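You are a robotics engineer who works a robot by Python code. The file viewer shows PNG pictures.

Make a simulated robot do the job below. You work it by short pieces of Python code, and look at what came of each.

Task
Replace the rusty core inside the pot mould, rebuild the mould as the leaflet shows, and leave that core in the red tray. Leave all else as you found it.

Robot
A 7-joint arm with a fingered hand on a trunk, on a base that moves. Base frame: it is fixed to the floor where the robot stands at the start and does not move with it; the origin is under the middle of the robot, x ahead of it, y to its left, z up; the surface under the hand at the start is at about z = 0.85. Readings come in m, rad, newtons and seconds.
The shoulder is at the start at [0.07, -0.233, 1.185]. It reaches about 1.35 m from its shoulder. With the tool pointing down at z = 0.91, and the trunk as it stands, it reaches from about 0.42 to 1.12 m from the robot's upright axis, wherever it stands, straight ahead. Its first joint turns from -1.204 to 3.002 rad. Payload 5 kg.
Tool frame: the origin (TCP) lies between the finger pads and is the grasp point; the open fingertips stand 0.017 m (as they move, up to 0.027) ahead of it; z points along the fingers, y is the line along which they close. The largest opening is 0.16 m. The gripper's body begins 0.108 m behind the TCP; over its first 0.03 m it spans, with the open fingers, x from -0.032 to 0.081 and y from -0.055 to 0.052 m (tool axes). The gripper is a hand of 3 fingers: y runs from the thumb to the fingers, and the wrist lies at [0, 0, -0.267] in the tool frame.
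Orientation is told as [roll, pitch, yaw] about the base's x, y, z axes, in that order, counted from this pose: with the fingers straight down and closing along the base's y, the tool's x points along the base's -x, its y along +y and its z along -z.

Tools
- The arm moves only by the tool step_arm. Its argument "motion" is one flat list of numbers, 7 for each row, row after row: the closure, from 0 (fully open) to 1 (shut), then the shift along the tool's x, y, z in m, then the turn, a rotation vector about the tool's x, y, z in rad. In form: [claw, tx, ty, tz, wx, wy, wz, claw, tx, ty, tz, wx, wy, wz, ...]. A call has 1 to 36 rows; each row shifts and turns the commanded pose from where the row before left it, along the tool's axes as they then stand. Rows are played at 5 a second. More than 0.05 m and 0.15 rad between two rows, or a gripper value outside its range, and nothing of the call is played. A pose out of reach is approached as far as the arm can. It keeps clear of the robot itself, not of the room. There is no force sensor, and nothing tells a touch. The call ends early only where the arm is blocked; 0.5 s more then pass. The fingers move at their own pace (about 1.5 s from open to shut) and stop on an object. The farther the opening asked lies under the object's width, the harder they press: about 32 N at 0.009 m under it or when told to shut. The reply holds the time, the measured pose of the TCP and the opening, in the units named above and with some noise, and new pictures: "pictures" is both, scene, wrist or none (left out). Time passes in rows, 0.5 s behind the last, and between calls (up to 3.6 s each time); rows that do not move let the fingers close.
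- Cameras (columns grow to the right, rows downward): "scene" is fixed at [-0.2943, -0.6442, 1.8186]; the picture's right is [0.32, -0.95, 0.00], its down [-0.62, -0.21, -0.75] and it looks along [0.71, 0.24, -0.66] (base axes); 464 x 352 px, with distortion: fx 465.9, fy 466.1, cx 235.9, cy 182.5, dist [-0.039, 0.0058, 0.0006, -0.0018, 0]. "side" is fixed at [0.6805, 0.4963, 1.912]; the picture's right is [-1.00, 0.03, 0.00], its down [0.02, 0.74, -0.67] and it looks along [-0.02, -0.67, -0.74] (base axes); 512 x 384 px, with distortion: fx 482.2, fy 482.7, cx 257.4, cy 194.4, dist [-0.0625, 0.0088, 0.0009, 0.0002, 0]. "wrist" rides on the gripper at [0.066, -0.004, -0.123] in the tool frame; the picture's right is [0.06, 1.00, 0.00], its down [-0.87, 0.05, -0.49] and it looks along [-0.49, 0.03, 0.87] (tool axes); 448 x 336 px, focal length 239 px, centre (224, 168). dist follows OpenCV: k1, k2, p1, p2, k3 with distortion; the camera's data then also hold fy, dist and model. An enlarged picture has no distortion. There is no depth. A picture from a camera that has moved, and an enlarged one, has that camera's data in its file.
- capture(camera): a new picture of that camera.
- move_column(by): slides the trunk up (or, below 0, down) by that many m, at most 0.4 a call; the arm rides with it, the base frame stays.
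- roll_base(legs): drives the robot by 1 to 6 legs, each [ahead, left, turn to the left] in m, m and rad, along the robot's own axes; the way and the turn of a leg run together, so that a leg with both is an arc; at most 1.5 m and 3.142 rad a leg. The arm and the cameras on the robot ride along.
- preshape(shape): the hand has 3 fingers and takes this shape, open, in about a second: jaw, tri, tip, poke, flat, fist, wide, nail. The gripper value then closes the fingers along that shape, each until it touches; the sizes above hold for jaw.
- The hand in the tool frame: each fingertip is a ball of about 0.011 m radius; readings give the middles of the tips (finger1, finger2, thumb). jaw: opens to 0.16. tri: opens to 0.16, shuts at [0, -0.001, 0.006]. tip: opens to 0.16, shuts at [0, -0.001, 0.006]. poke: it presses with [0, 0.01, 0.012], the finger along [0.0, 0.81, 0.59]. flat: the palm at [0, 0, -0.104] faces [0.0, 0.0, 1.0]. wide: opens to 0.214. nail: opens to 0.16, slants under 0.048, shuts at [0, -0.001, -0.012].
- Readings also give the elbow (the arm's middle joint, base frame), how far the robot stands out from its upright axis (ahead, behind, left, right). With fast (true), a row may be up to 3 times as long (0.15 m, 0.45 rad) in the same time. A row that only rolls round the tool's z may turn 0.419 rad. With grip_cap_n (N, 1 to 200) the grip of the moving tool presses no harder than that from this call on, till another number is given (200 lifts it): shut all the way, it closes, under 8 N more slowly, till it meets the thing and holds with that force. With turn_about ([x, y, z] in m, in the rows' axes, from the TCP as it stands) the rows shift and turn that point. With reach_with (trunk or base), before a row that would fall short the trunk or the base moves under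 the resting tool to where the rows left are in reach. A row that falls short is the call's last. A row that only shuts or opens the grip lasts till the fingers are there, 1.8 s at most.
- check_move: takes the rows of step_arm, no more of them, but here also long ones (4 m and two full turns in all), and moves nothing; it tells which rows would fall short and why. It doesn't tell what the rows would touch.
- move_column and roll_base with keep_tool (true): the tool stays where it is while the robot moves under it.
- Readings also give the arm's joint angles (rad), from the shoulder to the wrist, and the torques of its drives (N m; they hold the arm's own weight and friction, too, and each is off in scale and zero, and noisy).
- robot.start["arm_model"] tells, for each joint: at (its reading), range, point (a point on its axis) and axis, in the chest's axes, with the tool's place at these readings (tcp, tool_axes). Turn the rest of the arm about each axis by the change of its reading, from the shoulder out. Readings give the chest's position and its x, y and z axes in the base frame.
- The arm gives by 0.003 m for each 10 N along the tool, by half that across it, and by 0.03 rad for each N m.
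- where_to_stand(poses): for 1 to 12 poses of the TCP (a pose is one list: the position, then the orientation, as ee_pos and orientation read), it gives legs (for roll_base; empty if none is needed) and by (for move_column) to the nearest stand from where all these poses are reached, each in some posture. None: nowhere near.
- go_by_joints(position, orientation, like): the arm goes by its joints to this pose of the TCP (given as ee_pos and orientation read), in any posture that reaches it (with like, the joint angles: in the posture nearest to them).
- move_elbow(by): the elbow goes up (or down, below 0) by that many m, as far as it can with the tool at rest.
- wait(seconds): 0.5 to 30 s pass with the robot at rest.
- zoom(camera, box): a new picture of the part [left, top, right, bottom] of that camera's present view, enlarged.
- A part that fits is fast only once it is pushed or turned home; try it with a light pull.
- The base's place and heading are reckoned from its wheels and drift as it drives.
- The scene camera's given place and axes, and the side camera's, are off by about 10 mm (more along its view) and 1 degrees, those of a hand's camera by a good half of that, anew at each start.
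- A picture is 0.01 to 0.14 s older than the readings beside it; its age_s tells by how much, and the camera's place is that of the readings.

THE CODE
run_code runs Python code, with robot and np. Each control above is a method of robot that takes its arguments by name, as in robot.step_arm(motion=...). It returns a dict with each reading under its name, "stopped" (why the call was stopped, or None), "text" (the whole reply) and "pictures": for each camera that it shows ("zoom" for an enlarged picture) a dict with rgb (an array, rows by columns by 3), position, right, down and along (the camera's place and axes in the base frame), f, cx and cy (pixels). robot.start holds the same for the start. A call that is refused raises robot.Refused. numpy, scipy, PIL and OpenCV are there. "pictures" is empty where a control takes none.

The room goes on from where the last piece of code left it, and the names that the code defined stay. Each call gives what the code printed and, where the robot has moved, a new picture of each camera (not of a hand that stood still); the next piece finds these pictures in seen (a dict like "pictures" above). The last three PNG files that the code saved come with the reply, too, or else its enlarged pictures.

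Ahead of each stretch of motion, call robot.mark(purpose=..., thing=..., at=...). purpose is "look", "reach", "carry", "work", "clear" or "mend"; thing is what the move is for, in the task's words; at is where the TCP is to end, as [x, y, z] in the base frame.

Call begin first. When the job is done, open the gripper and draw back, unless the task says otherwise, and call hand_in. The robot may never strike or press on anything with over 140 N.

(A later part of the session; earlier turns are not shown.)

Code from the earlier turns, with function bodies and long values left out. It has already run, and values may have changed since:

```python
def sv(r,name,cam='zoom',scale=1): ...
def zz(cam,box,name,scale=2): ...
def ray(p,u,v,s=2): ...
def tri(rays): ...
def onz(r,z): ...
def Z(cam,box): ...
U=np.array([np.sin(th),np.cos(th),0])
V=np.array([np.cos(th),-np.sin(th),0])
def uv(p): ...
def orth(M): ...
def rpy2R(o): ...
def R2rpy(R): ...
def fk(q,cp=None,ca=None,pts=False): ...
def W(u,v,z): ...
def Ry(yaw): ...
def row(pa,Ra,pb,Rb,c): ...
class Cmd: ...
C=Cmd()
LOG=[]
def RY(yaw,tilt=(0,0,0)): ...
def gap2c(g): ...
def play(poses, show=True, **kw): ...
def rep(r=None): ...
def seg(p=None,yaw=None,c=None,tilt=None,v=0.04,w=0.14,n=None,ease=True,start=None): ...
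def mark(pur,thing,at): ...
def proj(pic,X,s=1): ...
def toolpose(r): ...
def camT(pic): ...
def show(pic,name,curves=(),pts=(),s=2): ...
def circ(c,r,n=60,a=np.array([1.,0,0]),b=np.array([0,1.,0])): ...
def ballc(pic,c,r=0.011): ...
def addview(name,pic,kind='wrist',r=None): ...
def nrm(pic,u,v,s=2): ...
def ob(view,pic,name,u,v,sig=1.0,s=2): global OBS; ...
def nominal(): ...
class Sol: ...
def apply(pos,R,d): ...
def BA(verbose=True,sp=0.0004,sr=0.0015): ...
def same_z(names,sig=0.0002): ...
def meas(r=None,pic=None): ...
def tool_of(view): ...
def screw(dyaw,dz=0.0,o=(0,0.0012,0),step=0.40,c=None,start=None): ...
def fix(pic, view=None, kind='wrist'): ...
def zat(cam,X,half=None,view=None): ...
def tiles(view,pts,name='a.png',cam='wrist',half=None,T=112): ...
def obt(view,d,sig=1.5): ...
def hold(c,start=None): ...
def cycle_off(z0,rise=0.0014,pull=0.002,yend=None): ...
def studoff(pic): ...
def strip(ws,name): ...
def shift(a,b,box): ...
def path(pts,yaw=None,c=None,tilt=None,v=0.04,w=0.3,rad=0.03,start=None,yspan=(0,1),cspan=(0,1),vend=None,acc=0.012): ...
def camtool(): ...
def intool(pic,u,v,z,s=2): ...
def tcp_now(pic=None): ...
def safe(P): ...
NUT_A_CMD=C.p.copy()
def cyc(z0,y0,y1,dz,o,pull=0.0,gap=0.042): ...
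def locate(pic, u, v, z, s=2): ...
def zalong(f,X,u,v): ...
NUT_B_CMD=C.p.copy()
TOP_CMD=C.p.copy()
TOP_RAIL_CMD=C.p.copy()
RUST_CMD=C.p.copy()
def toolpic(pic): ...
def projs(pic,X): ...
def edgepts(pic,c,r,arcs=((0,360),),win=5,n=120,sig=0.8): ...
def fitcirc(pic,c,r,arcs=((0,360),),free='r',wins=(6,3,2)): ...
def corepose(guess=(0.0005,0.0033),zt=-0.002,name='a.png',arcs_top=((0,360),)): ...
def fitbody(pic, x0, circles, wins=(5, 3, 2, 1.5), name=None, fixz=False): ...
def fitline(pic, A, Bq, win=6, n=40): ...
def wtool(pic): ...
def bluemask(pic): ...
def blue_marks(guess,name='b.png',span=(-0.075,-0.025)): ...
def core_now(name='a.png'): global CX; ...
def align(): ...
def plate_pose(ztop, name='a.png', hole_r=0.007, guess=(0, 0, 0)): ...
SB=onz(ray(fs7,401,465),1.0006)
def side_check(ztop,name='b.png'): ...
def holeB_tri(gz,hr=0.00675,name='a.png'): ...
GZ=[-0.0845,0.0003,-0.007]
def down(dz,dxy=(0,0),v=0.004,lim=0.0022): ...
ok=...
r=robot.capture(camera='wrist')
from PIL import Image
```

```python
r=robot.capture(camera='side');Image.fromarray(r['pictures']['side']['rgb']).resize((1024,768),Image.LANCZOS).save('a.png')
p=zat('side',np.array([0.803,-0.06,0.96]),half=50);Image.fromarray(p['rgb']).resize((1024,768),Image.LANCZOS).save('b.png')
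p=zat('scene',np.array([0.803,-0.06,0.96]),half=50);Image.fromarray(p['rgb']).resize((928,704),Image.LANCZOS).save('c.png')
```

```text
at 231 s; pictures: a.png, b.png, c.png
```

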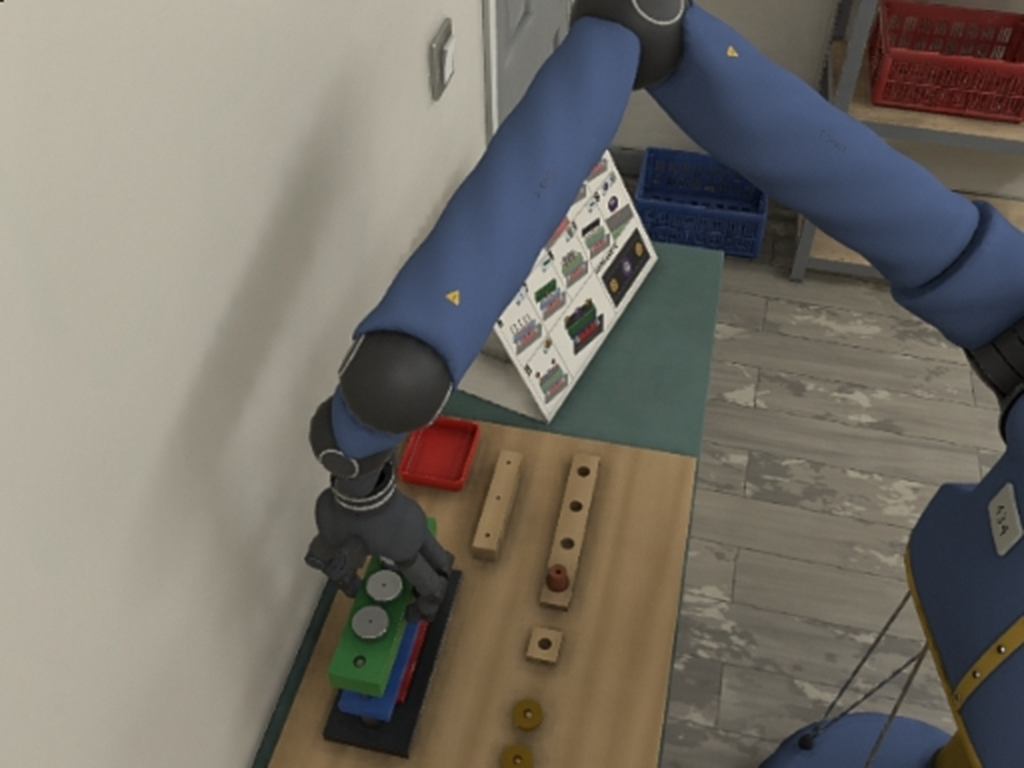

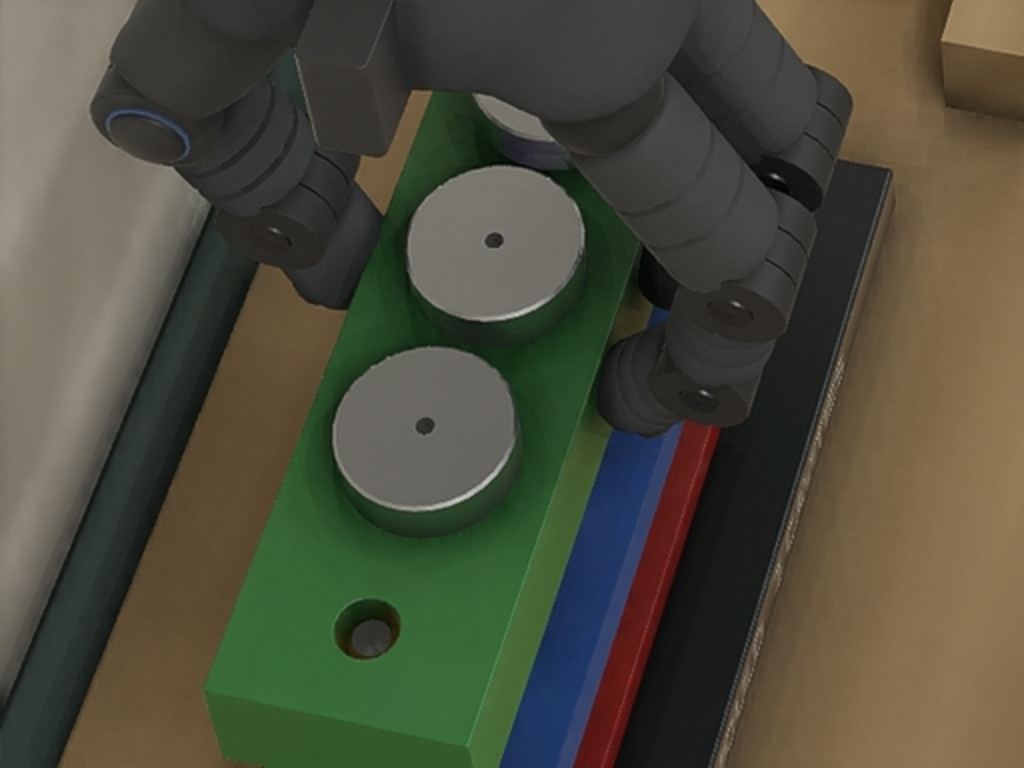

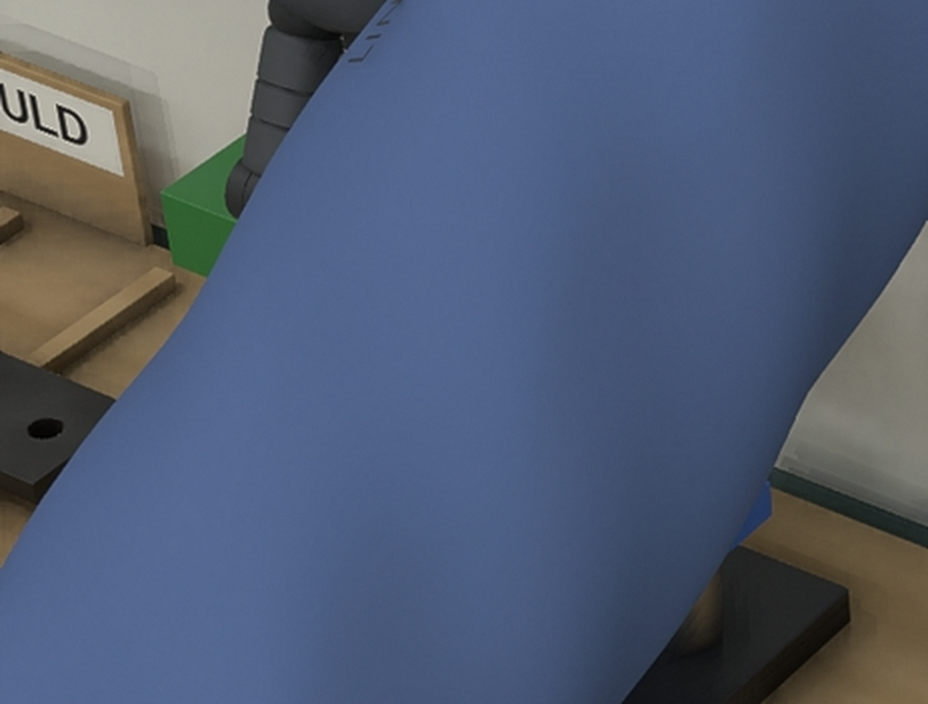

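```python
mark('carry','green plate',[0.8025,-0.0605,0.954])
ok=down(0.015,v=0.005)
if ok: ok=down(0.012,v=0.005)
p=zat('side',np.array([0.803,-0.06,0.96]),half=50);Image.fromarray(p['rgb']).resize((1024,768),Image.LANCZOS).save('b.png')
```

```text
t 232.5 pos [ 0.8028 -0.0613  0.9851] uvz [0.1347 0.7938 0.9851] err mm [-0.6 -0.2  7.1] rot err [-0.0007  0.0015 -0.0055] gap 0.0498
  tips [[0.0149, 0.0349, 0.0073], [-0.015, 0.0357, 0.0064], [0.0, -0.0367, 0.004]] 
  q [2.159, 0.328, -2.143, 1.674, -1.159, 0.51, -0.016] tq [60.15, 4.7, 19.33, -11.58, 0.12, -0.31, 0.15] chest z [0.0072, -0.0025, 1.1851]
moved 13.3 of 15.0 True
t 233.7 pos [ 0.8032 -0.0617  0.9702] uvz [0.1344 0.7943 0.9702] err mm [-0.2 -0.6  4.2] rot err [-0.0007  0.0015 -0.0055] gap 0.0498
  tips [[0.0149, 0.0349, 0.0073], [-0.015, 0.0357, 0.0064], [0.0, -0.0367, 0.004]] 
  q [2.143, 0.33, -2.145, 1.677, -1.15, 0.492, -0.01] tq [60.84, 4.11, 19.21, -11.36, 0.05, -0.12, 0.32] chest z [0.0072, -0.0026, 1.1851]
moved 14.1 of 12.0 True
at 234 s; pictures: scene, wrist, side, b.png
```

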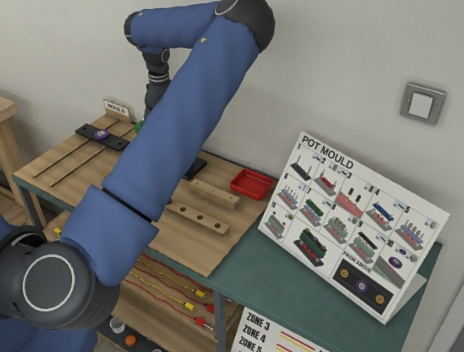

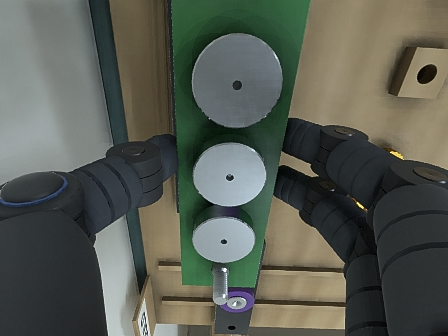

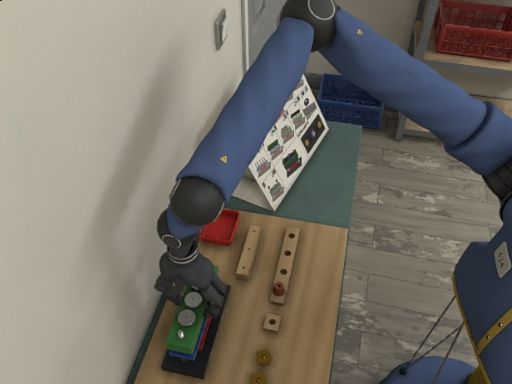

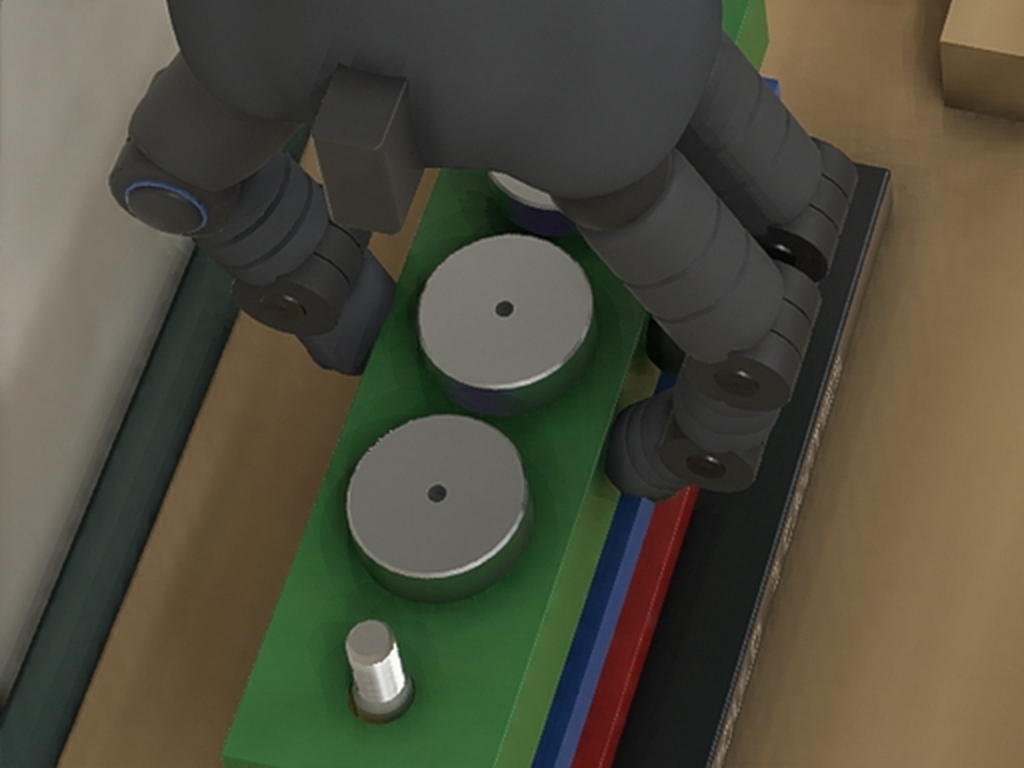

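```python
ok=down(0.013,v=0.005)
if ok: ok=down(0.004,v=0.003)
p=zat('side',np.array([0.81,-0.03,0.95]),half=50);Image.fromarray(p['rgb']).resize((1024,768),Image.LANCZOS).save('b.png')
```

```text
t 234.9 pos [ 0.8024 -0.0616  0.9571] uvz [0.1343 0.7935 0.9571] err mm [-1.  -0.5  4.1] rot err [-0.0007  0.0015 -0.0055] gap 0.0499
  tips [[0.0149, 0.0349, 0.0073], [-0.015, 0.0357, 0.0064], [0.0, -0.0367, 0.004]] 
  q [2.133, 0.332, -2.152, 1.684, -1.136, 0.478, -0.003] tq [61.54, 3.6, 18.5, -10.0, -0.22, -0.01, 0.27] chest z [0.0074, -0.0033, 1.184]
moved 13.0 of 13.0 True
t 235.7 pos [ 0.8023 -0.06    0.9549] uvz [0.1359 0.793  0.9549] err mm [-1.1  1.1  5.9] rot err [-0.0007  0.0015 -0.0055] gap 0.0499
  tips [[0.0152, 0.0348, 0.0058], [-0.015, 0.0357, 0.0064], [0.0, -0.0367, 0.004]] 
  q [2.128, 0.33, -2.152, 1.682, -1.136, 0.475, -0.003] tq [55.51, 4.38, 16.86, -9.87, -0.17, -0.01, 0.05] chest z [0.0071, -0.0034, 1.1841]
moved 2.7 of 4.0 True
at 236 s; pictures: scene, wrist, side, b.png
```

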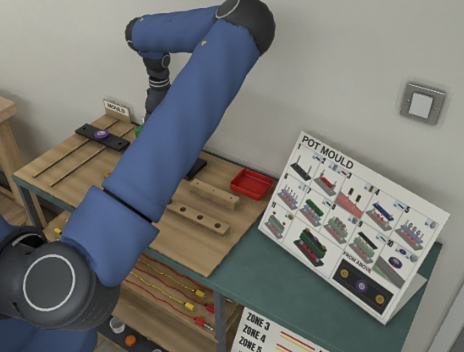

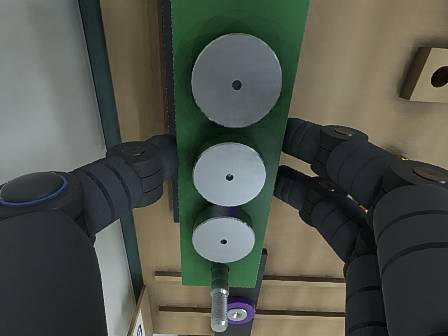

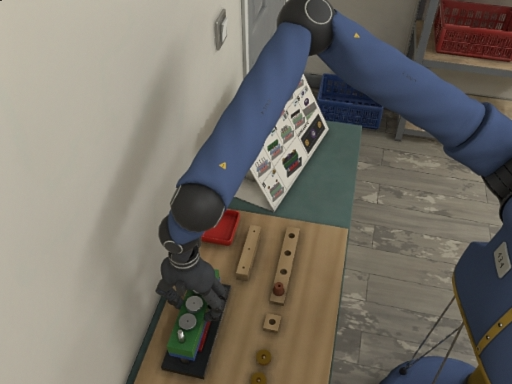

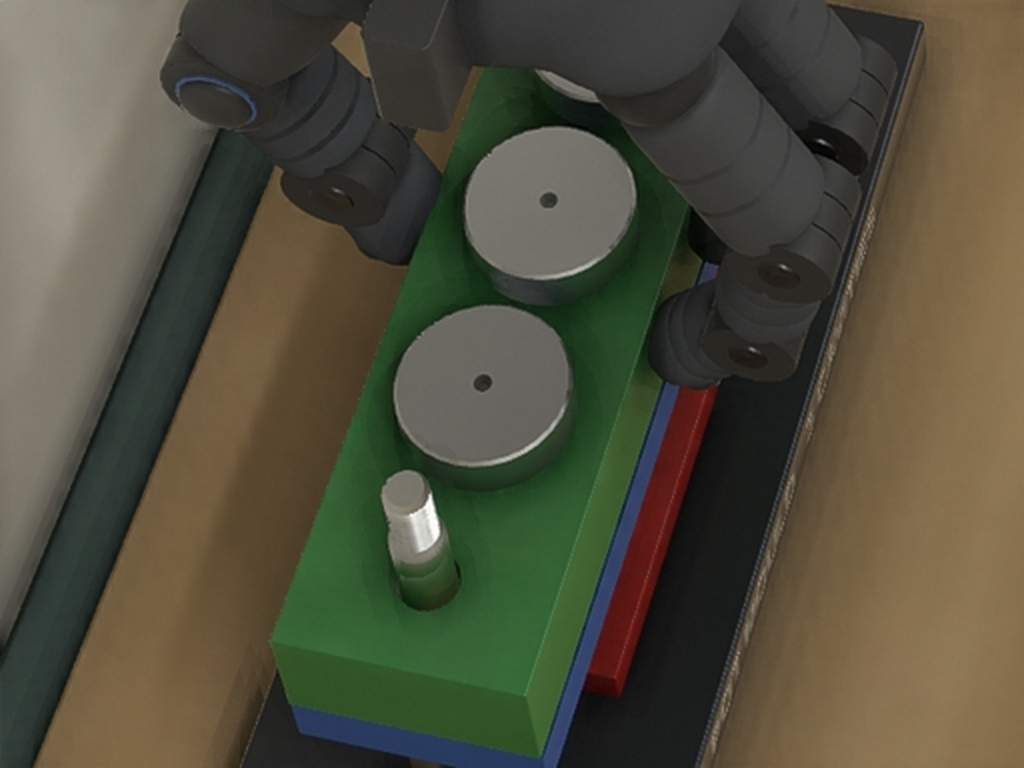

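```python
print('TOP_RAIL_CMD',TOP_RAIL_CMD);print('TOP_CMD',TOP_CMD);print(NUT_A_CMD,NUT_B_CMD,RUST_CMD)
p=zat('scene',np.array([0.84,0.205,0.88]),half=42);Image.fromarray(p['rgb']).resize((928,704),Image.LANCZOS).save('c.png')
```

```text
TOP_RAIL_CMD [0.8403 0.204  0.8735]
TOP_CMD [ 0.8037 -0.0622  0.9804]
[0.668  0.0796 0.8762] [0.6546 0.0262 0.8754] [ 0.6108 -0.1436  0.8902]
at 236 s; pictures: c.png
```

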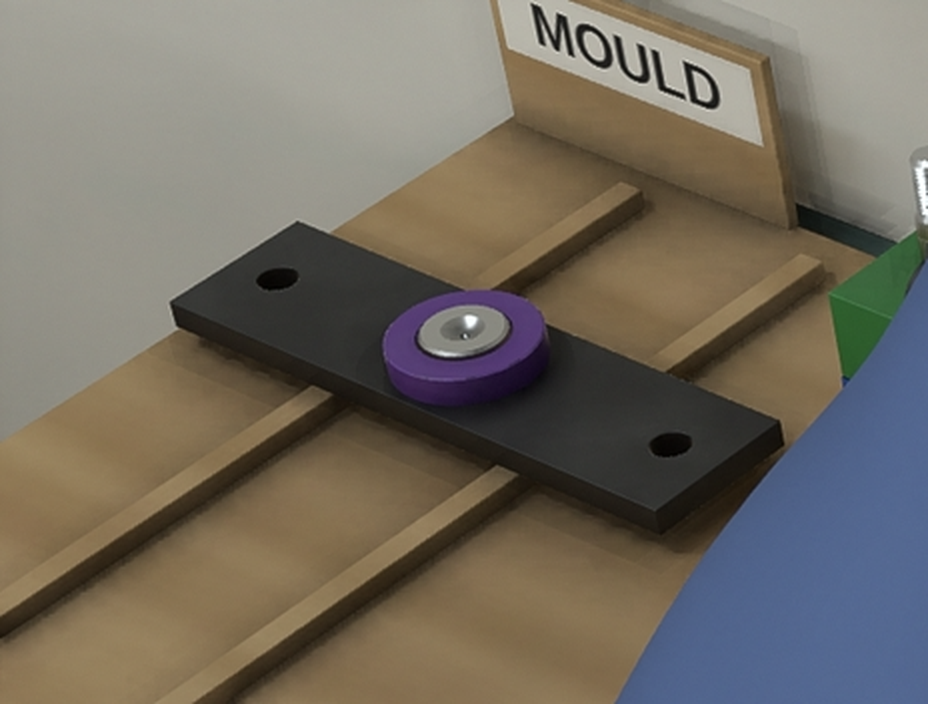

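```python
for i,l in enumerate(LOG):
    if 'cmd' in l and (abs(l['cmd'][0][1]-0.204)<0.02 or np.linalg.norm(l['cmd'][0]-TOP_CMD)<0.012):
        print(i,l['time'],l['ee_pos'],l['orientation'],l['finger_gap'],l['shape'],np.round(l['cmd'][0],4),round(l['cmd'][2],3),round(l['cmd'][3],4),l['fingertips'],l['joint torques'][:4])
```

```text
29 134.9 [0.8025, -0.0601, 0.9813] [0.004, 0.002, 1.308] 0.0511 jaw [ 0.8037 -0.0622  0.9804] 1.0 1.3077 [[0.016, 0.0353, 0.0057], [-0.0152, 0.0352, 0.0057], [0.0007, -0.0371, 0.005]] [52.37, 2.3, 15.68, -7.68]
31 140.8 [0.8394, 0.2033, 0.8893] [-0.001, 0.001, 1.31] 0.0511 jaw [0.8403 0.204  0.887 ] 1.0 1.3077 [[0.016, 0.0353, 0.0057], [-0.0152, 0.0352, 0.0057], [0.0007, -0.0371, 0.005]] [59.34, 12.03, 15.2, -9.97]
32 142.1 [0.8401, 0.2058, 0.8783] [0.001, -0.001, 1.31] 0.0511 jaw [0.8403 0.204  0.8735] 1.0 1.3077 [[0.016, 0.0353, 0.0057], [-0.0152, 0.0352, 0.0057], [0.0007, -0.0371, 0.005]] [55.52, 9.66, 12.79, -7.49]
33 143.6 [0.839, 0.2067, 0.8778] [0.001, -0.001, 1.31] 0.0863 jaw [0.8403 0.204  0.8735] 0.5 1.3077 [[0.0145, 0.0568, 0.0063], [-0.0155, 0.0566, 0.0058], [0.0001, -0.0517, 0.004]] [55.26, 11.42, 13.53, -7.65]
36 151.2 [0.8018, -0.0614, 0.9768] [0.001, 0.001, 1.31] 0.0504 jaw [ 0.8018 -0.0608  0.978 ] 1.0 1.3077 [[0.0157, 0.0352, 0.0059], [-0.0156, 0.0353, 0.0056], [-0.0006, -0.0378, 0.0051]] [61.21, 2.66, 20.98, -8.34]
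69 215.1 [0.8061, -0.0624, 0.976] [-0.03, 0.043, 1.306] 0.0005 tri [ 0.8088 -0.0617  0.9703] 1.0 1.3077 [[0.015, 0.0124, 0.0063], [-0.0157, 0.0112, 0.0058], [-0.0001, -0.0124, 0.0048]] [52.39, 4.32, 15.54, -7.99]
70 216.5 [0.8061, -0.0623, 0.9761] [-0.03, 0.043, 1.306] 0.0294 tri [ 0.8088 -0.0617  0.9703] 0.812 1.3077 [[0.0146, 0.025, 0.0073], [-0.0148, 0.0255, 0.0065], [0.0001, -0.0263, 0.0045]] [52.45, 3.8, 13.56, -7.48]
77 232.5 [0.8028, -0.0613, 0.9851] [0.001, 0.002, 1.306] 0.0498 tri [ 0.8034 -0.0611  0.978 ] 1.0 1.3115 [[0.0149, 0.0349, 0.0073], [-0.015, 0.0357, 0.0064], [0.0, -0.0367, 0.004]] [60.15, 4.7, 19.33, -11.58]
at 236 s; pictures: none, as the robot has not moved
```

```python
mark('clear','green plate',[0.8025,-0.06,1.02])
P=[(C.p+np.array([0,0,0.002]),C.yaw,C.tilt,0.49)]
play(hold(0.49),show=False)
mark('reach','top plate',[0.840,0.205,0.878])
p0=C.p.copy()
P=path([[p0[0],p0[1],1.035],[0.8403,0.204,1.035],[0.8403,0.204,0.905]],yaw=1.3077,tilt=(0,0,0),v=0.045,rad=0.06,acc=0.012)
print(len(P));play(safe(P))
p=zat('side',np.array([0.803,-0.06,0.96]),half=60);Image.fromarray(p['rgb']).resize((1024,768),Image.LANCZOS).save('b.png')
pt=tcp_now();print(pt)
ctr,a,h=plate_pose(pt[2]-0.878,guess=(0,0,0))
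```

```text
14
t 240.2 pos [0.839  0.2057 0.9086] uvz [0.4026 0.7643 0.9086] err mm [-1.3  1.7  3.6] rot err [-0.0022 -0.0004 -0.0017] gap 0.0811
  tips [[0.0147, 0.0515, 0.0076], [-0.0155, 0.0509, 0.0058], [0.0006, -0.0522, 0.0044]] 
  q [1.99, -0.115, -2.112, 1.257, -1.131, 0.567, 0.08] tq [55.47, 12.14, 11.97, -8.39, 0.09, -0.02, 0.12] chest z [0.0056, -0.0016, 1.1845]
[0.8395 0.2056 0.9086]
depths [0.0317 0.032 ] yaw -0.0021 y0 -0.0021 hole (array([-0.0869, -0.0015,  0.032 ]), np.float64(0.006759854123810786), 0.057, 97) centre [-0.0019 -0.0017  0.0319]
at 240 s; pictures: scene, wrist, side, b.png, a.png
```

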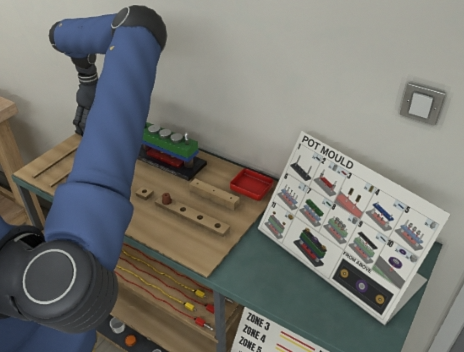

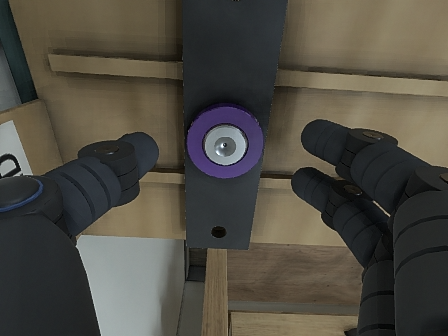

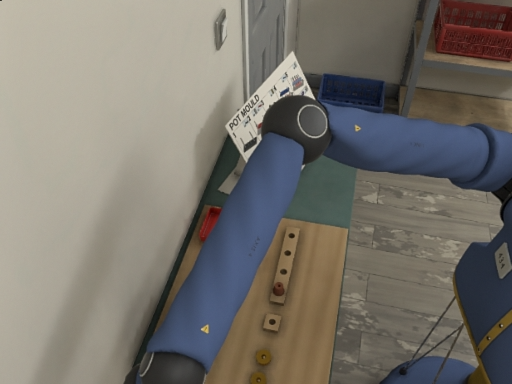

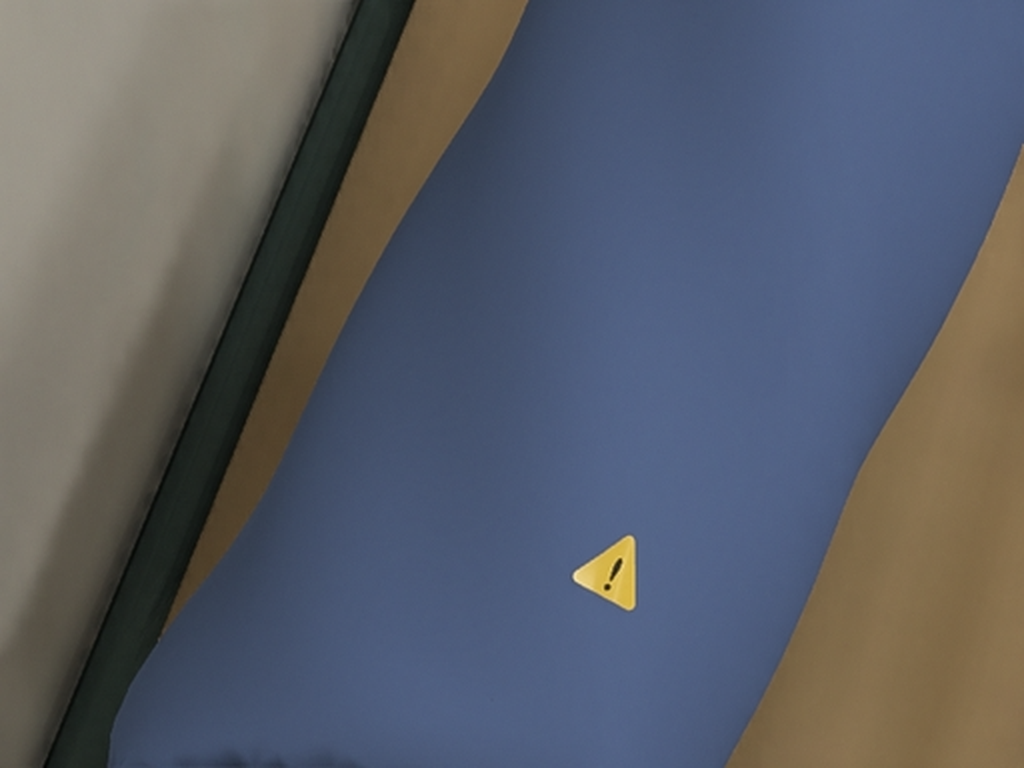

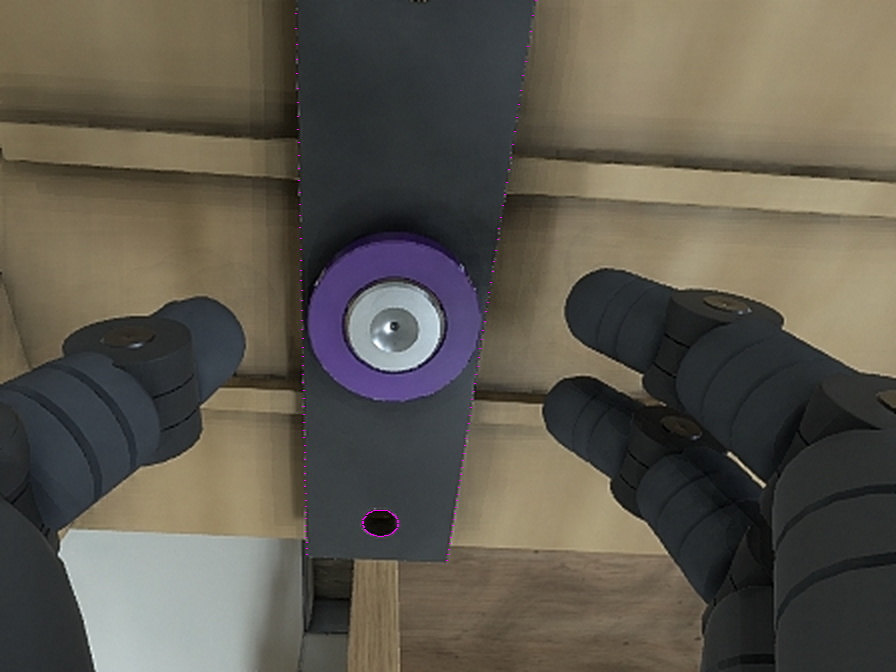

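```python
p=zat('scene',np.array([0.803,-0.06,0.94]),half=40);Image.fromarray(p['rgb']).resize((928,704),Image.LANCZOS).save('c.png')
import os
print([f for f in os.listdir('.') if f.endswith('.png')])
```

```text
['t.png', 'a.png', 'c.png', 'b.png']
at 240 s; pictures: c.png
```

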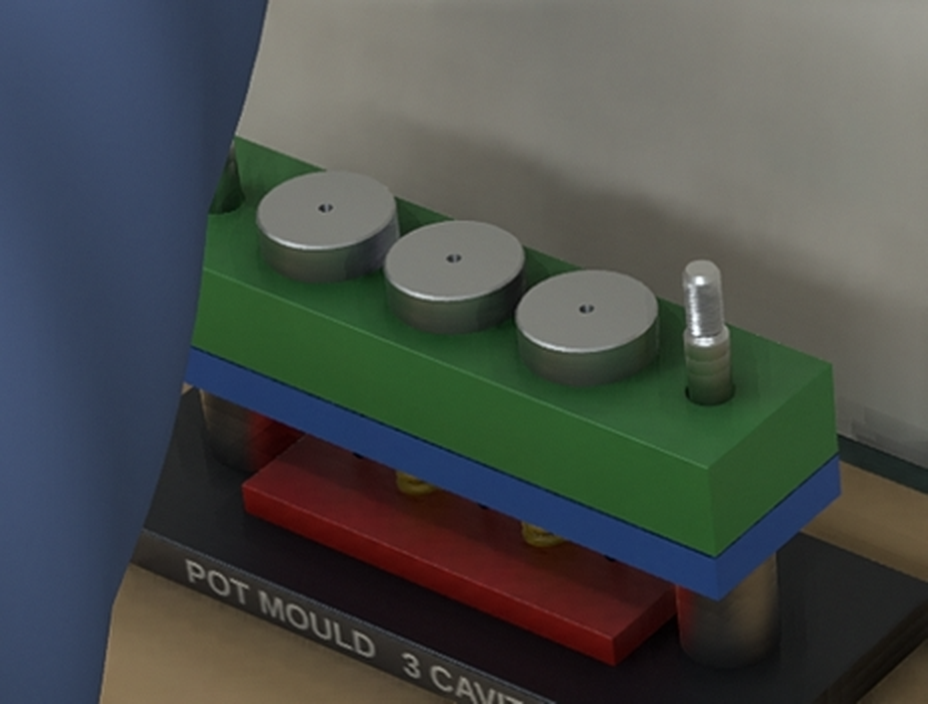

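```python
mark('reach','top plate',[0.8405,0.207,0.8792])
tgt=C.p+0.0015*np.array([*U[:2],0])+0.0007*np.array([*V[:2],0])+np.array([0,0,-0.0297])
P=path([tgt],v=0.012,acc=0.006,c=gap2c(0.074))
play(P)
print(tcp_now())
```

```text
t 241.5 pos [0.8412 0.206  0.88  ] uvz [0.4034 0.7664 0.88  ] err mm [-0.1  0.7  4.7] rot err [-0.0022 -0.0004 -0.0017] gap 0.0743
  tips [[0.0153, 0.0478, 0.0066], [-0.0149, 0.0484, 0.0057], [0.0002, -0.0491, 0.0046]] 
  q [1.953, -0.119, -2.121, 1.248, -1.115, 0.539, 0.082] tq [57.92, 12.37, 13.76, -7.8, -0.02, 0.03, 0.29] chest z [0.0057, -0.0015, 1.1845]
[0.8412 0.2065 0.8796]
at 242 s; pictures: scene, wrist, side
```

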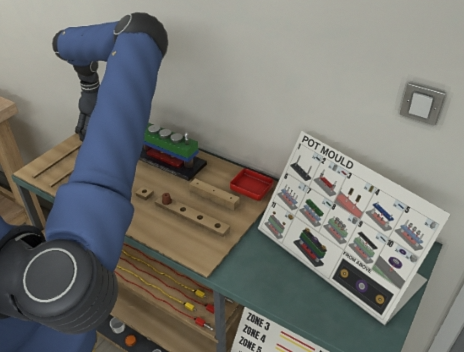

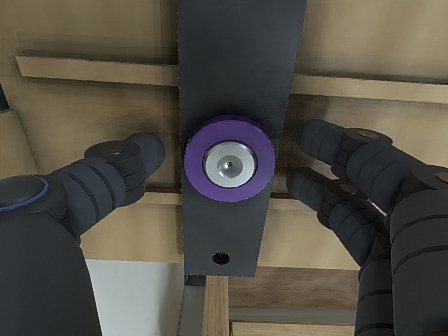

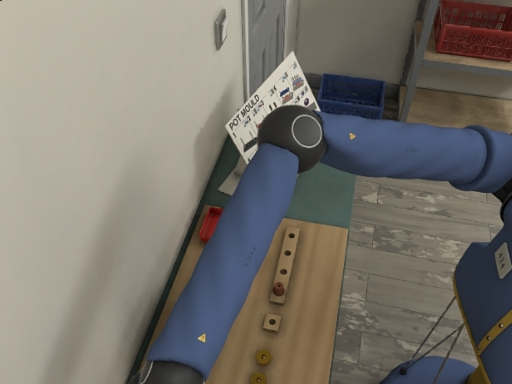

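```python
P=[(C.p+np.array([0,0,-0.0012]),C.yaw,C.tilt,gap2c(0.066))]
P+=hold(1.0,P[-1])
play(P)
pt=tcp_now();print(pt)
ctr,a,h=plate_pose(pt[2]-0.877,guess=(0,0,0))
```

```text
t 243.1 pos [0.8409 0.206  0.8782] uvz [0.4033 0.7661 0.8782] err mm [-0.4  0.7  4.1] rot err [-0.0017  0.0015 -0.0017] gap 0.0515
  tips [[0.0155, 0.0362, 0.0059], [-0.0143, 0.0355, 0.0057], [-0.0002, -0.0359, 0.0033]] 
  q [1.951, -0.119, -2.121, 1.248, -1.115, 0.538, 0.082] tq [57.82, 10.42, 13.39, -7.64, 0.06, 0.23, 0.3] chest z [0.0059, -0.0015, 1.1845]
[0.841  0.2065 0.8777]
depths [0.0012 0.0011] yaw -0.0013 y0 0.0003 hole (array([-0.0855,  0.0007,  0.0011]), np.float64(0.0068105291608600215), 0.053, 91) centre [-0.0005  0.0006  0.0012]
at 243 s; pictures: scene, wrist, side, a.png
```

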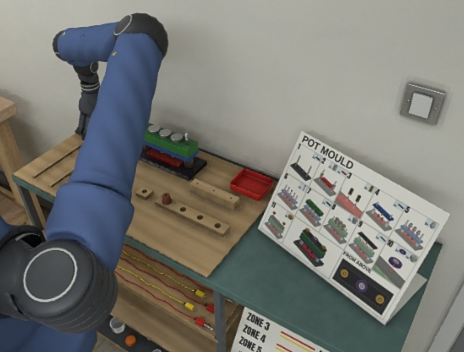

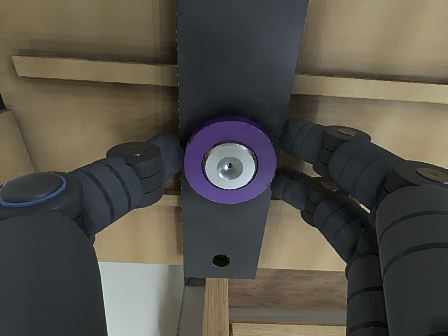

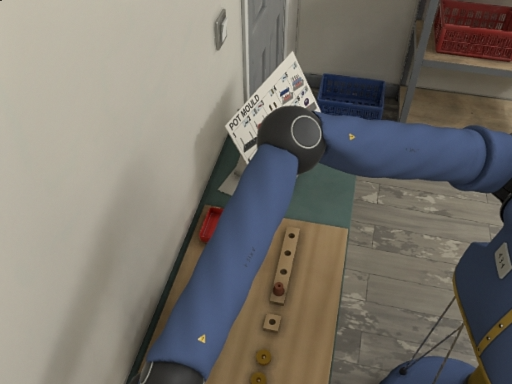

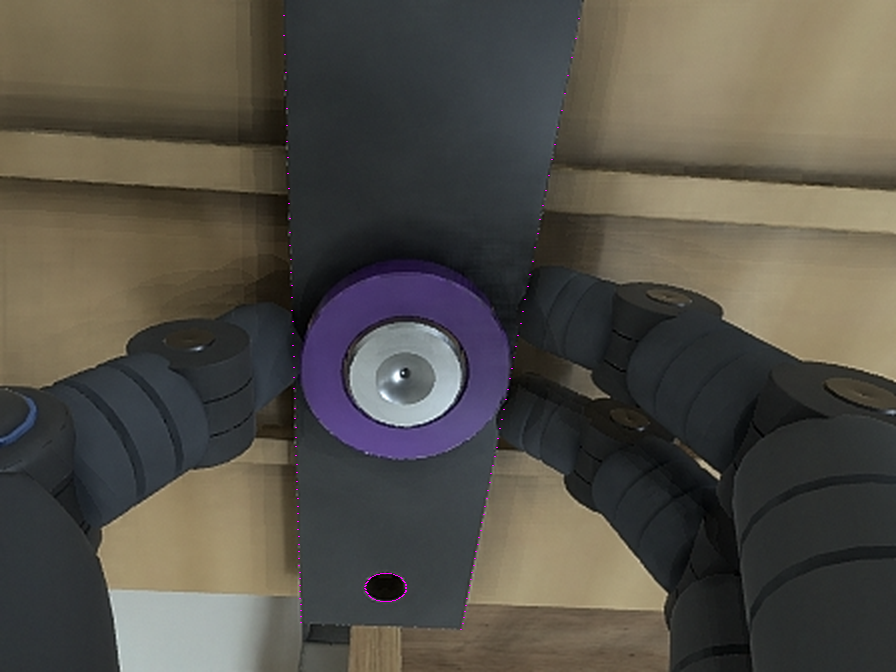

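```python
mark('carry','top plate',[0.8025,-0.061,0.982])
p0=C.p.copy()
P=path([[p0[0],p0[1],1.04],[0.8033,-0.0620,1.04],[0.8033,-0.0620,1.0125]],yaw=1.310,tilt=(0,0,0),v=0.04,rad=0.045,acc=0.008)
print(len(P));play(safe(P))
pt=tcp_now();print(pt)
ctr,a,h=plate_pose(0.001,guess=(0,0,0),name='b.png')
X=holeB_tri([-0.0848,0.0007,-0.0005],hr=0.0067)
```

```text
16
t 246.6 pos [ 0.8007 -0.0616  1.016 ] uvz [0.1339 0.7918 1.016 ] err mm [-2.6  0.4  3.5] rot err [-0.0022 -0.0004 -0.004 ] gap 0.0511
  tips [[0.0155, 0.0362, 0.0059], [-0.0143, 0.0355, 0.0057], [-0.0002, -0.0359, 0.0033]] 
  q [2.196, 0.328, -2.135, 1.663, -1.182, 0.548, -0.03] tq [54.85, 3.62, 15.98, -8.82, 0.06, -0.06, 0.15] chest z [0.0069, -0.0035, 1.1834]
[ 0.8007 -0.0613  1.0155]
depths [0.0011 0.0022] yaw -0.0015 y0 0.0005 hole (array([-0.0856,  0.001 ,  0.0022]), np.float64(0.006842327816781707), 0.086, 103) centre [-0.0006  0.0009  0.0016]
tri [0.8222 0.0193 1.0148] [0.4, 0.4] in tool [-0.0832  0.0005  0.0001] | stud-hole (tri) [  1.8   2.7 -14.2] (side at known z) [  1.6   2.1 -15.4] (hand) [  1.8   1.4 -15.2]
at 247 s; pictures: scene, wrist, side, b.png, a.png
```

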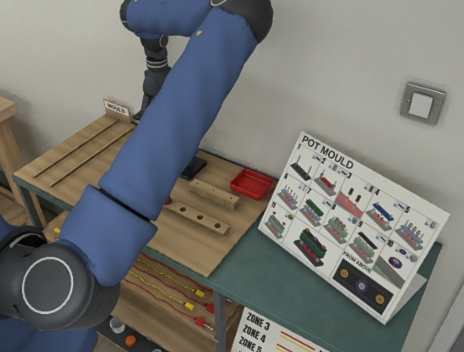

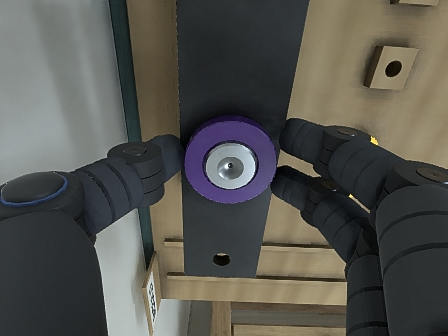

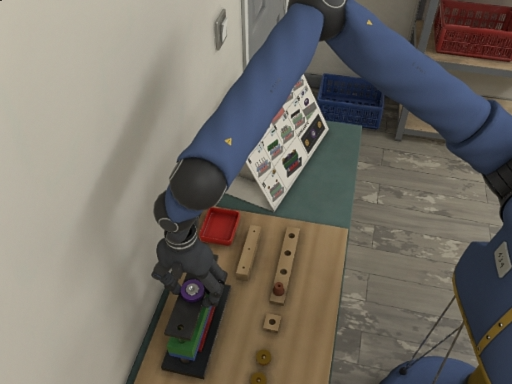

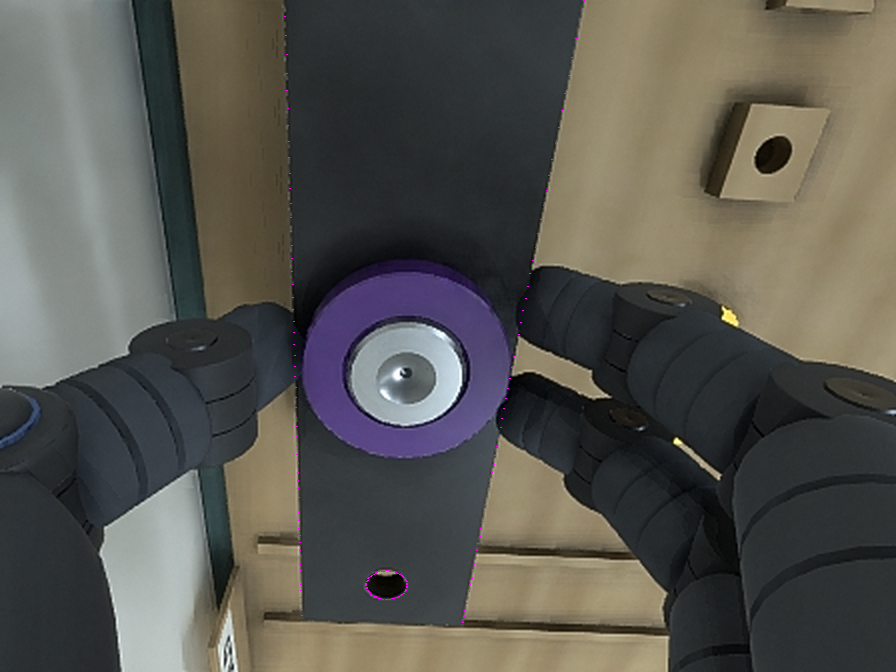

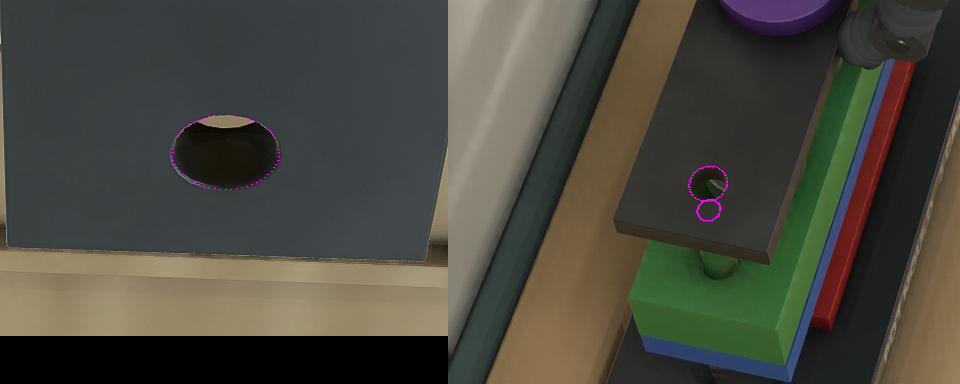

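```python
play(path([C.p+np.array([0.0012,0.0012,-0.003])],v=0.003,acc=0.003))
print(tcp_now())
X=holeB_tri([-0.0848,0.0007,-0.0005],hr=0.0067)
```

```text
t 247.1 pos [ 0.8025 -0.0613  1.013 ] uvz [0.1347 0.7935 1.013 ] err mm [-2.  -0.5  3.5] rot err [-0.0017  0.0015 -0.004 ] gap 0.0511
  tips [[0.0155, 0.0362, 0.0059], [-0.0143, 0.0355, 0.0057], [-0.0002, -0.0359, 0.0033]] 
  q [2.192, 0.326, -2.136, 1.658, -1.182, 0.548, -0.033] tq [55.32, 2.89, 15.54, -8.84, -0.04, 0.17, 0.25] chest z [0.0069, -0.0036, 1.1834]
[ 0.8024 -0.061   1.0135]
tri [0.8229 0.0196 1.014 ] [0.1, 0.1] in tool [-0.0828  0.001  -0.0001] | stud-hole (tri) [  1.1   2.5 -13.4] (side at known z) [  1.2   2.5 -13.4] (hand) [  0.1   1.  -13.2]
at 247 s; pictures: scene, wrist, side, a.png
```

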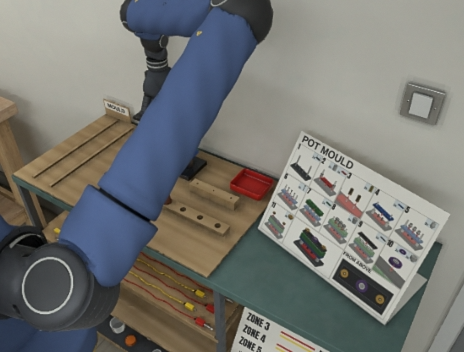

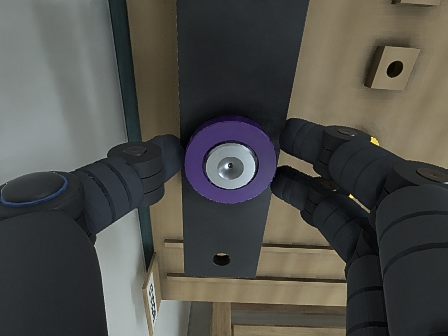

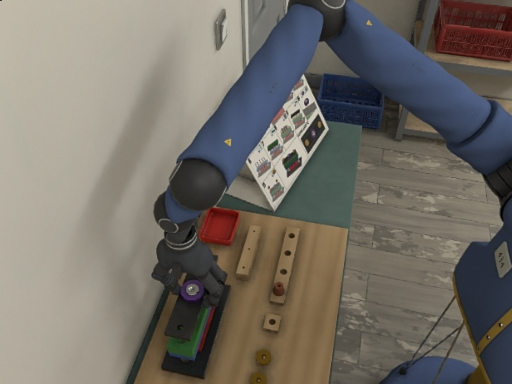

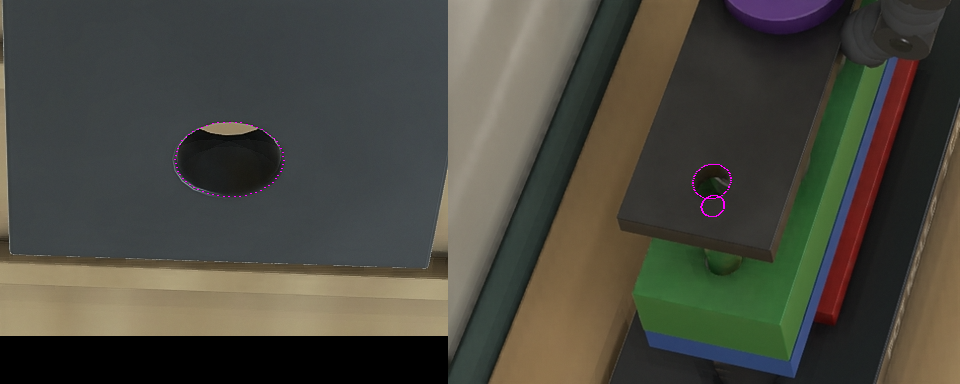

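```python
z0=tcp_now()[2]
P=path([C.p+np.array([0.0003,0.0017,-0.002]),C.p+np.array([0.0003,0.0017,-0.008])],v=0.0025,acc=0.003,rad=0.001)
play(P)
pt=tcp_now();print(pt,'moved',z0-pt[2])
X=holeB_tri([-0.0848,0.0007,-0.0005],hr=0.0067)
ctr,a,h=plate_pose(0.001,guess=(0,0,0),name='b.png')
```

```text
t 248.2 pos [ 0.805  -0.058   1.0052] uvz [0.1385 0.7951 1.0052] err mm [0.2 1.1 3.7] rot err [-0.0022 -0.0004 -0.004 ] gap 0.0511
  tips [[0.0155, 0.0362, 0.0059], [-0.0143, 0.0355, 0.0057], [-0.0002, -0.0359, 0.0033]] 
  q [2.182, 0.323, -2.136, 1.658, -1.176, 0.538, -0.028] tq [55.26, 3.4, 16.75, -9.88, 0.22, -0.02, 0.24] chest z [0.0068, -0.0035, 1.1834]
[ 0.805  -0.0578  1.0054] moved 0.00807328730279
tri [0.8268 0.0235 1.0052] [1.0, 1.0] in tool [-0.084   0.0001  0.0005] | stud-hole (tri) [-2.8 -1.5 -4.6] (side at known z) [-3.8 -1.6 -5.3] (hand) [-2.5 -2.2 -5.1]
depths [0.0013 0.0022] yaw -0.0013 y0 0.0005 hole (array([-0.0856,  0.0011,  0.0022]), np.float64(0.0068952645704901585), 0.058, 92) centre [-0.0006  0.001   0.0017]
at 248 s; pictures: scene, wrist, side, a.png, b.png
```

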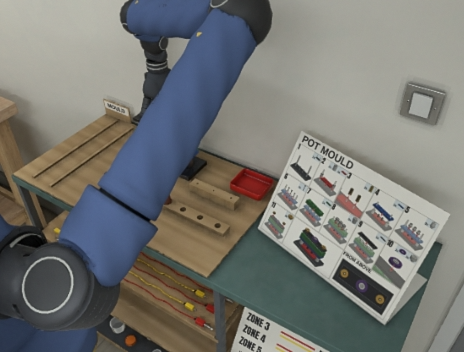

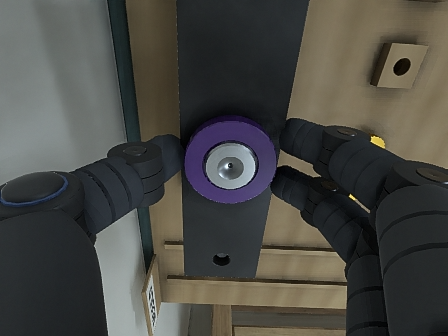

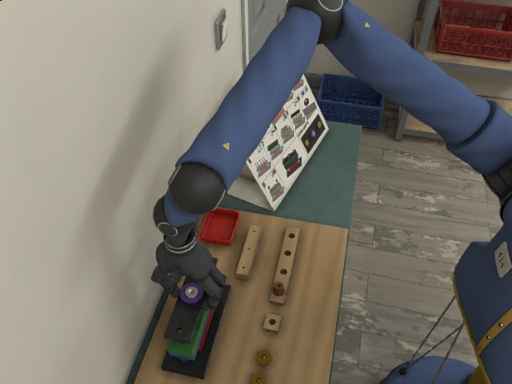

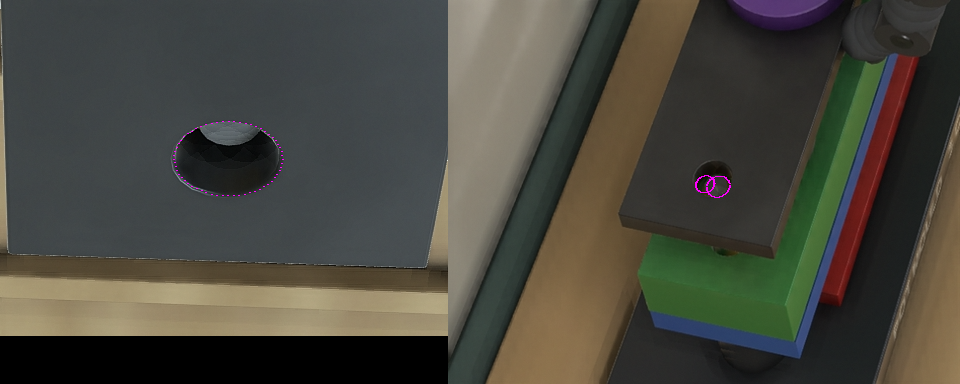

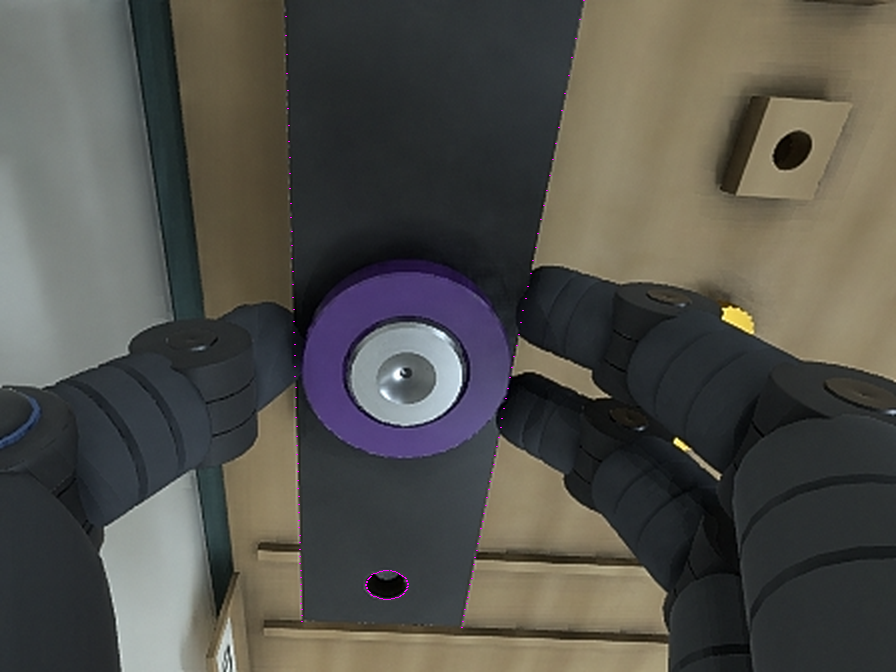

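```python
ok=down(0.014,dxy=(-0.0016,-0.0014),v=0.004)
print(tcp_now())
p=zat('side',np.array([0.82,0.01,0.98]),half=43);Image.fromarray(p['rgb']).resize((1024,768),Image.LANCZOS).save('b.png')
```

```text
t 249.5 pos [ 0.802  -0.0613  0.9923] uvz [0.1345 0.793  0.9923] err mm [-1.2 -0.8  4.8] rot err [-0.0017  0.0015 -0.004 ] gap 0.0511
  tips [[0.0155, 0.0362, 0.0059], [-0.0143, 0.0355, 0.0057], [-0.0002, -0.0359, 0.0033]] 
  q [2.169, 0.326, -2.145, 1.669, -1.162, 0.522, -0.019] tq [55.93, 2.35, 16.25, -9.06, 0.13, -0.04, 0.13] chest z [0.0062, -0.0024, 1.1854]
moved 13.0 of 14.0 True
[ 0.8032 -0.0605  0.9925]
at 249 s; pictures: scene, wrist, side, b.png
```

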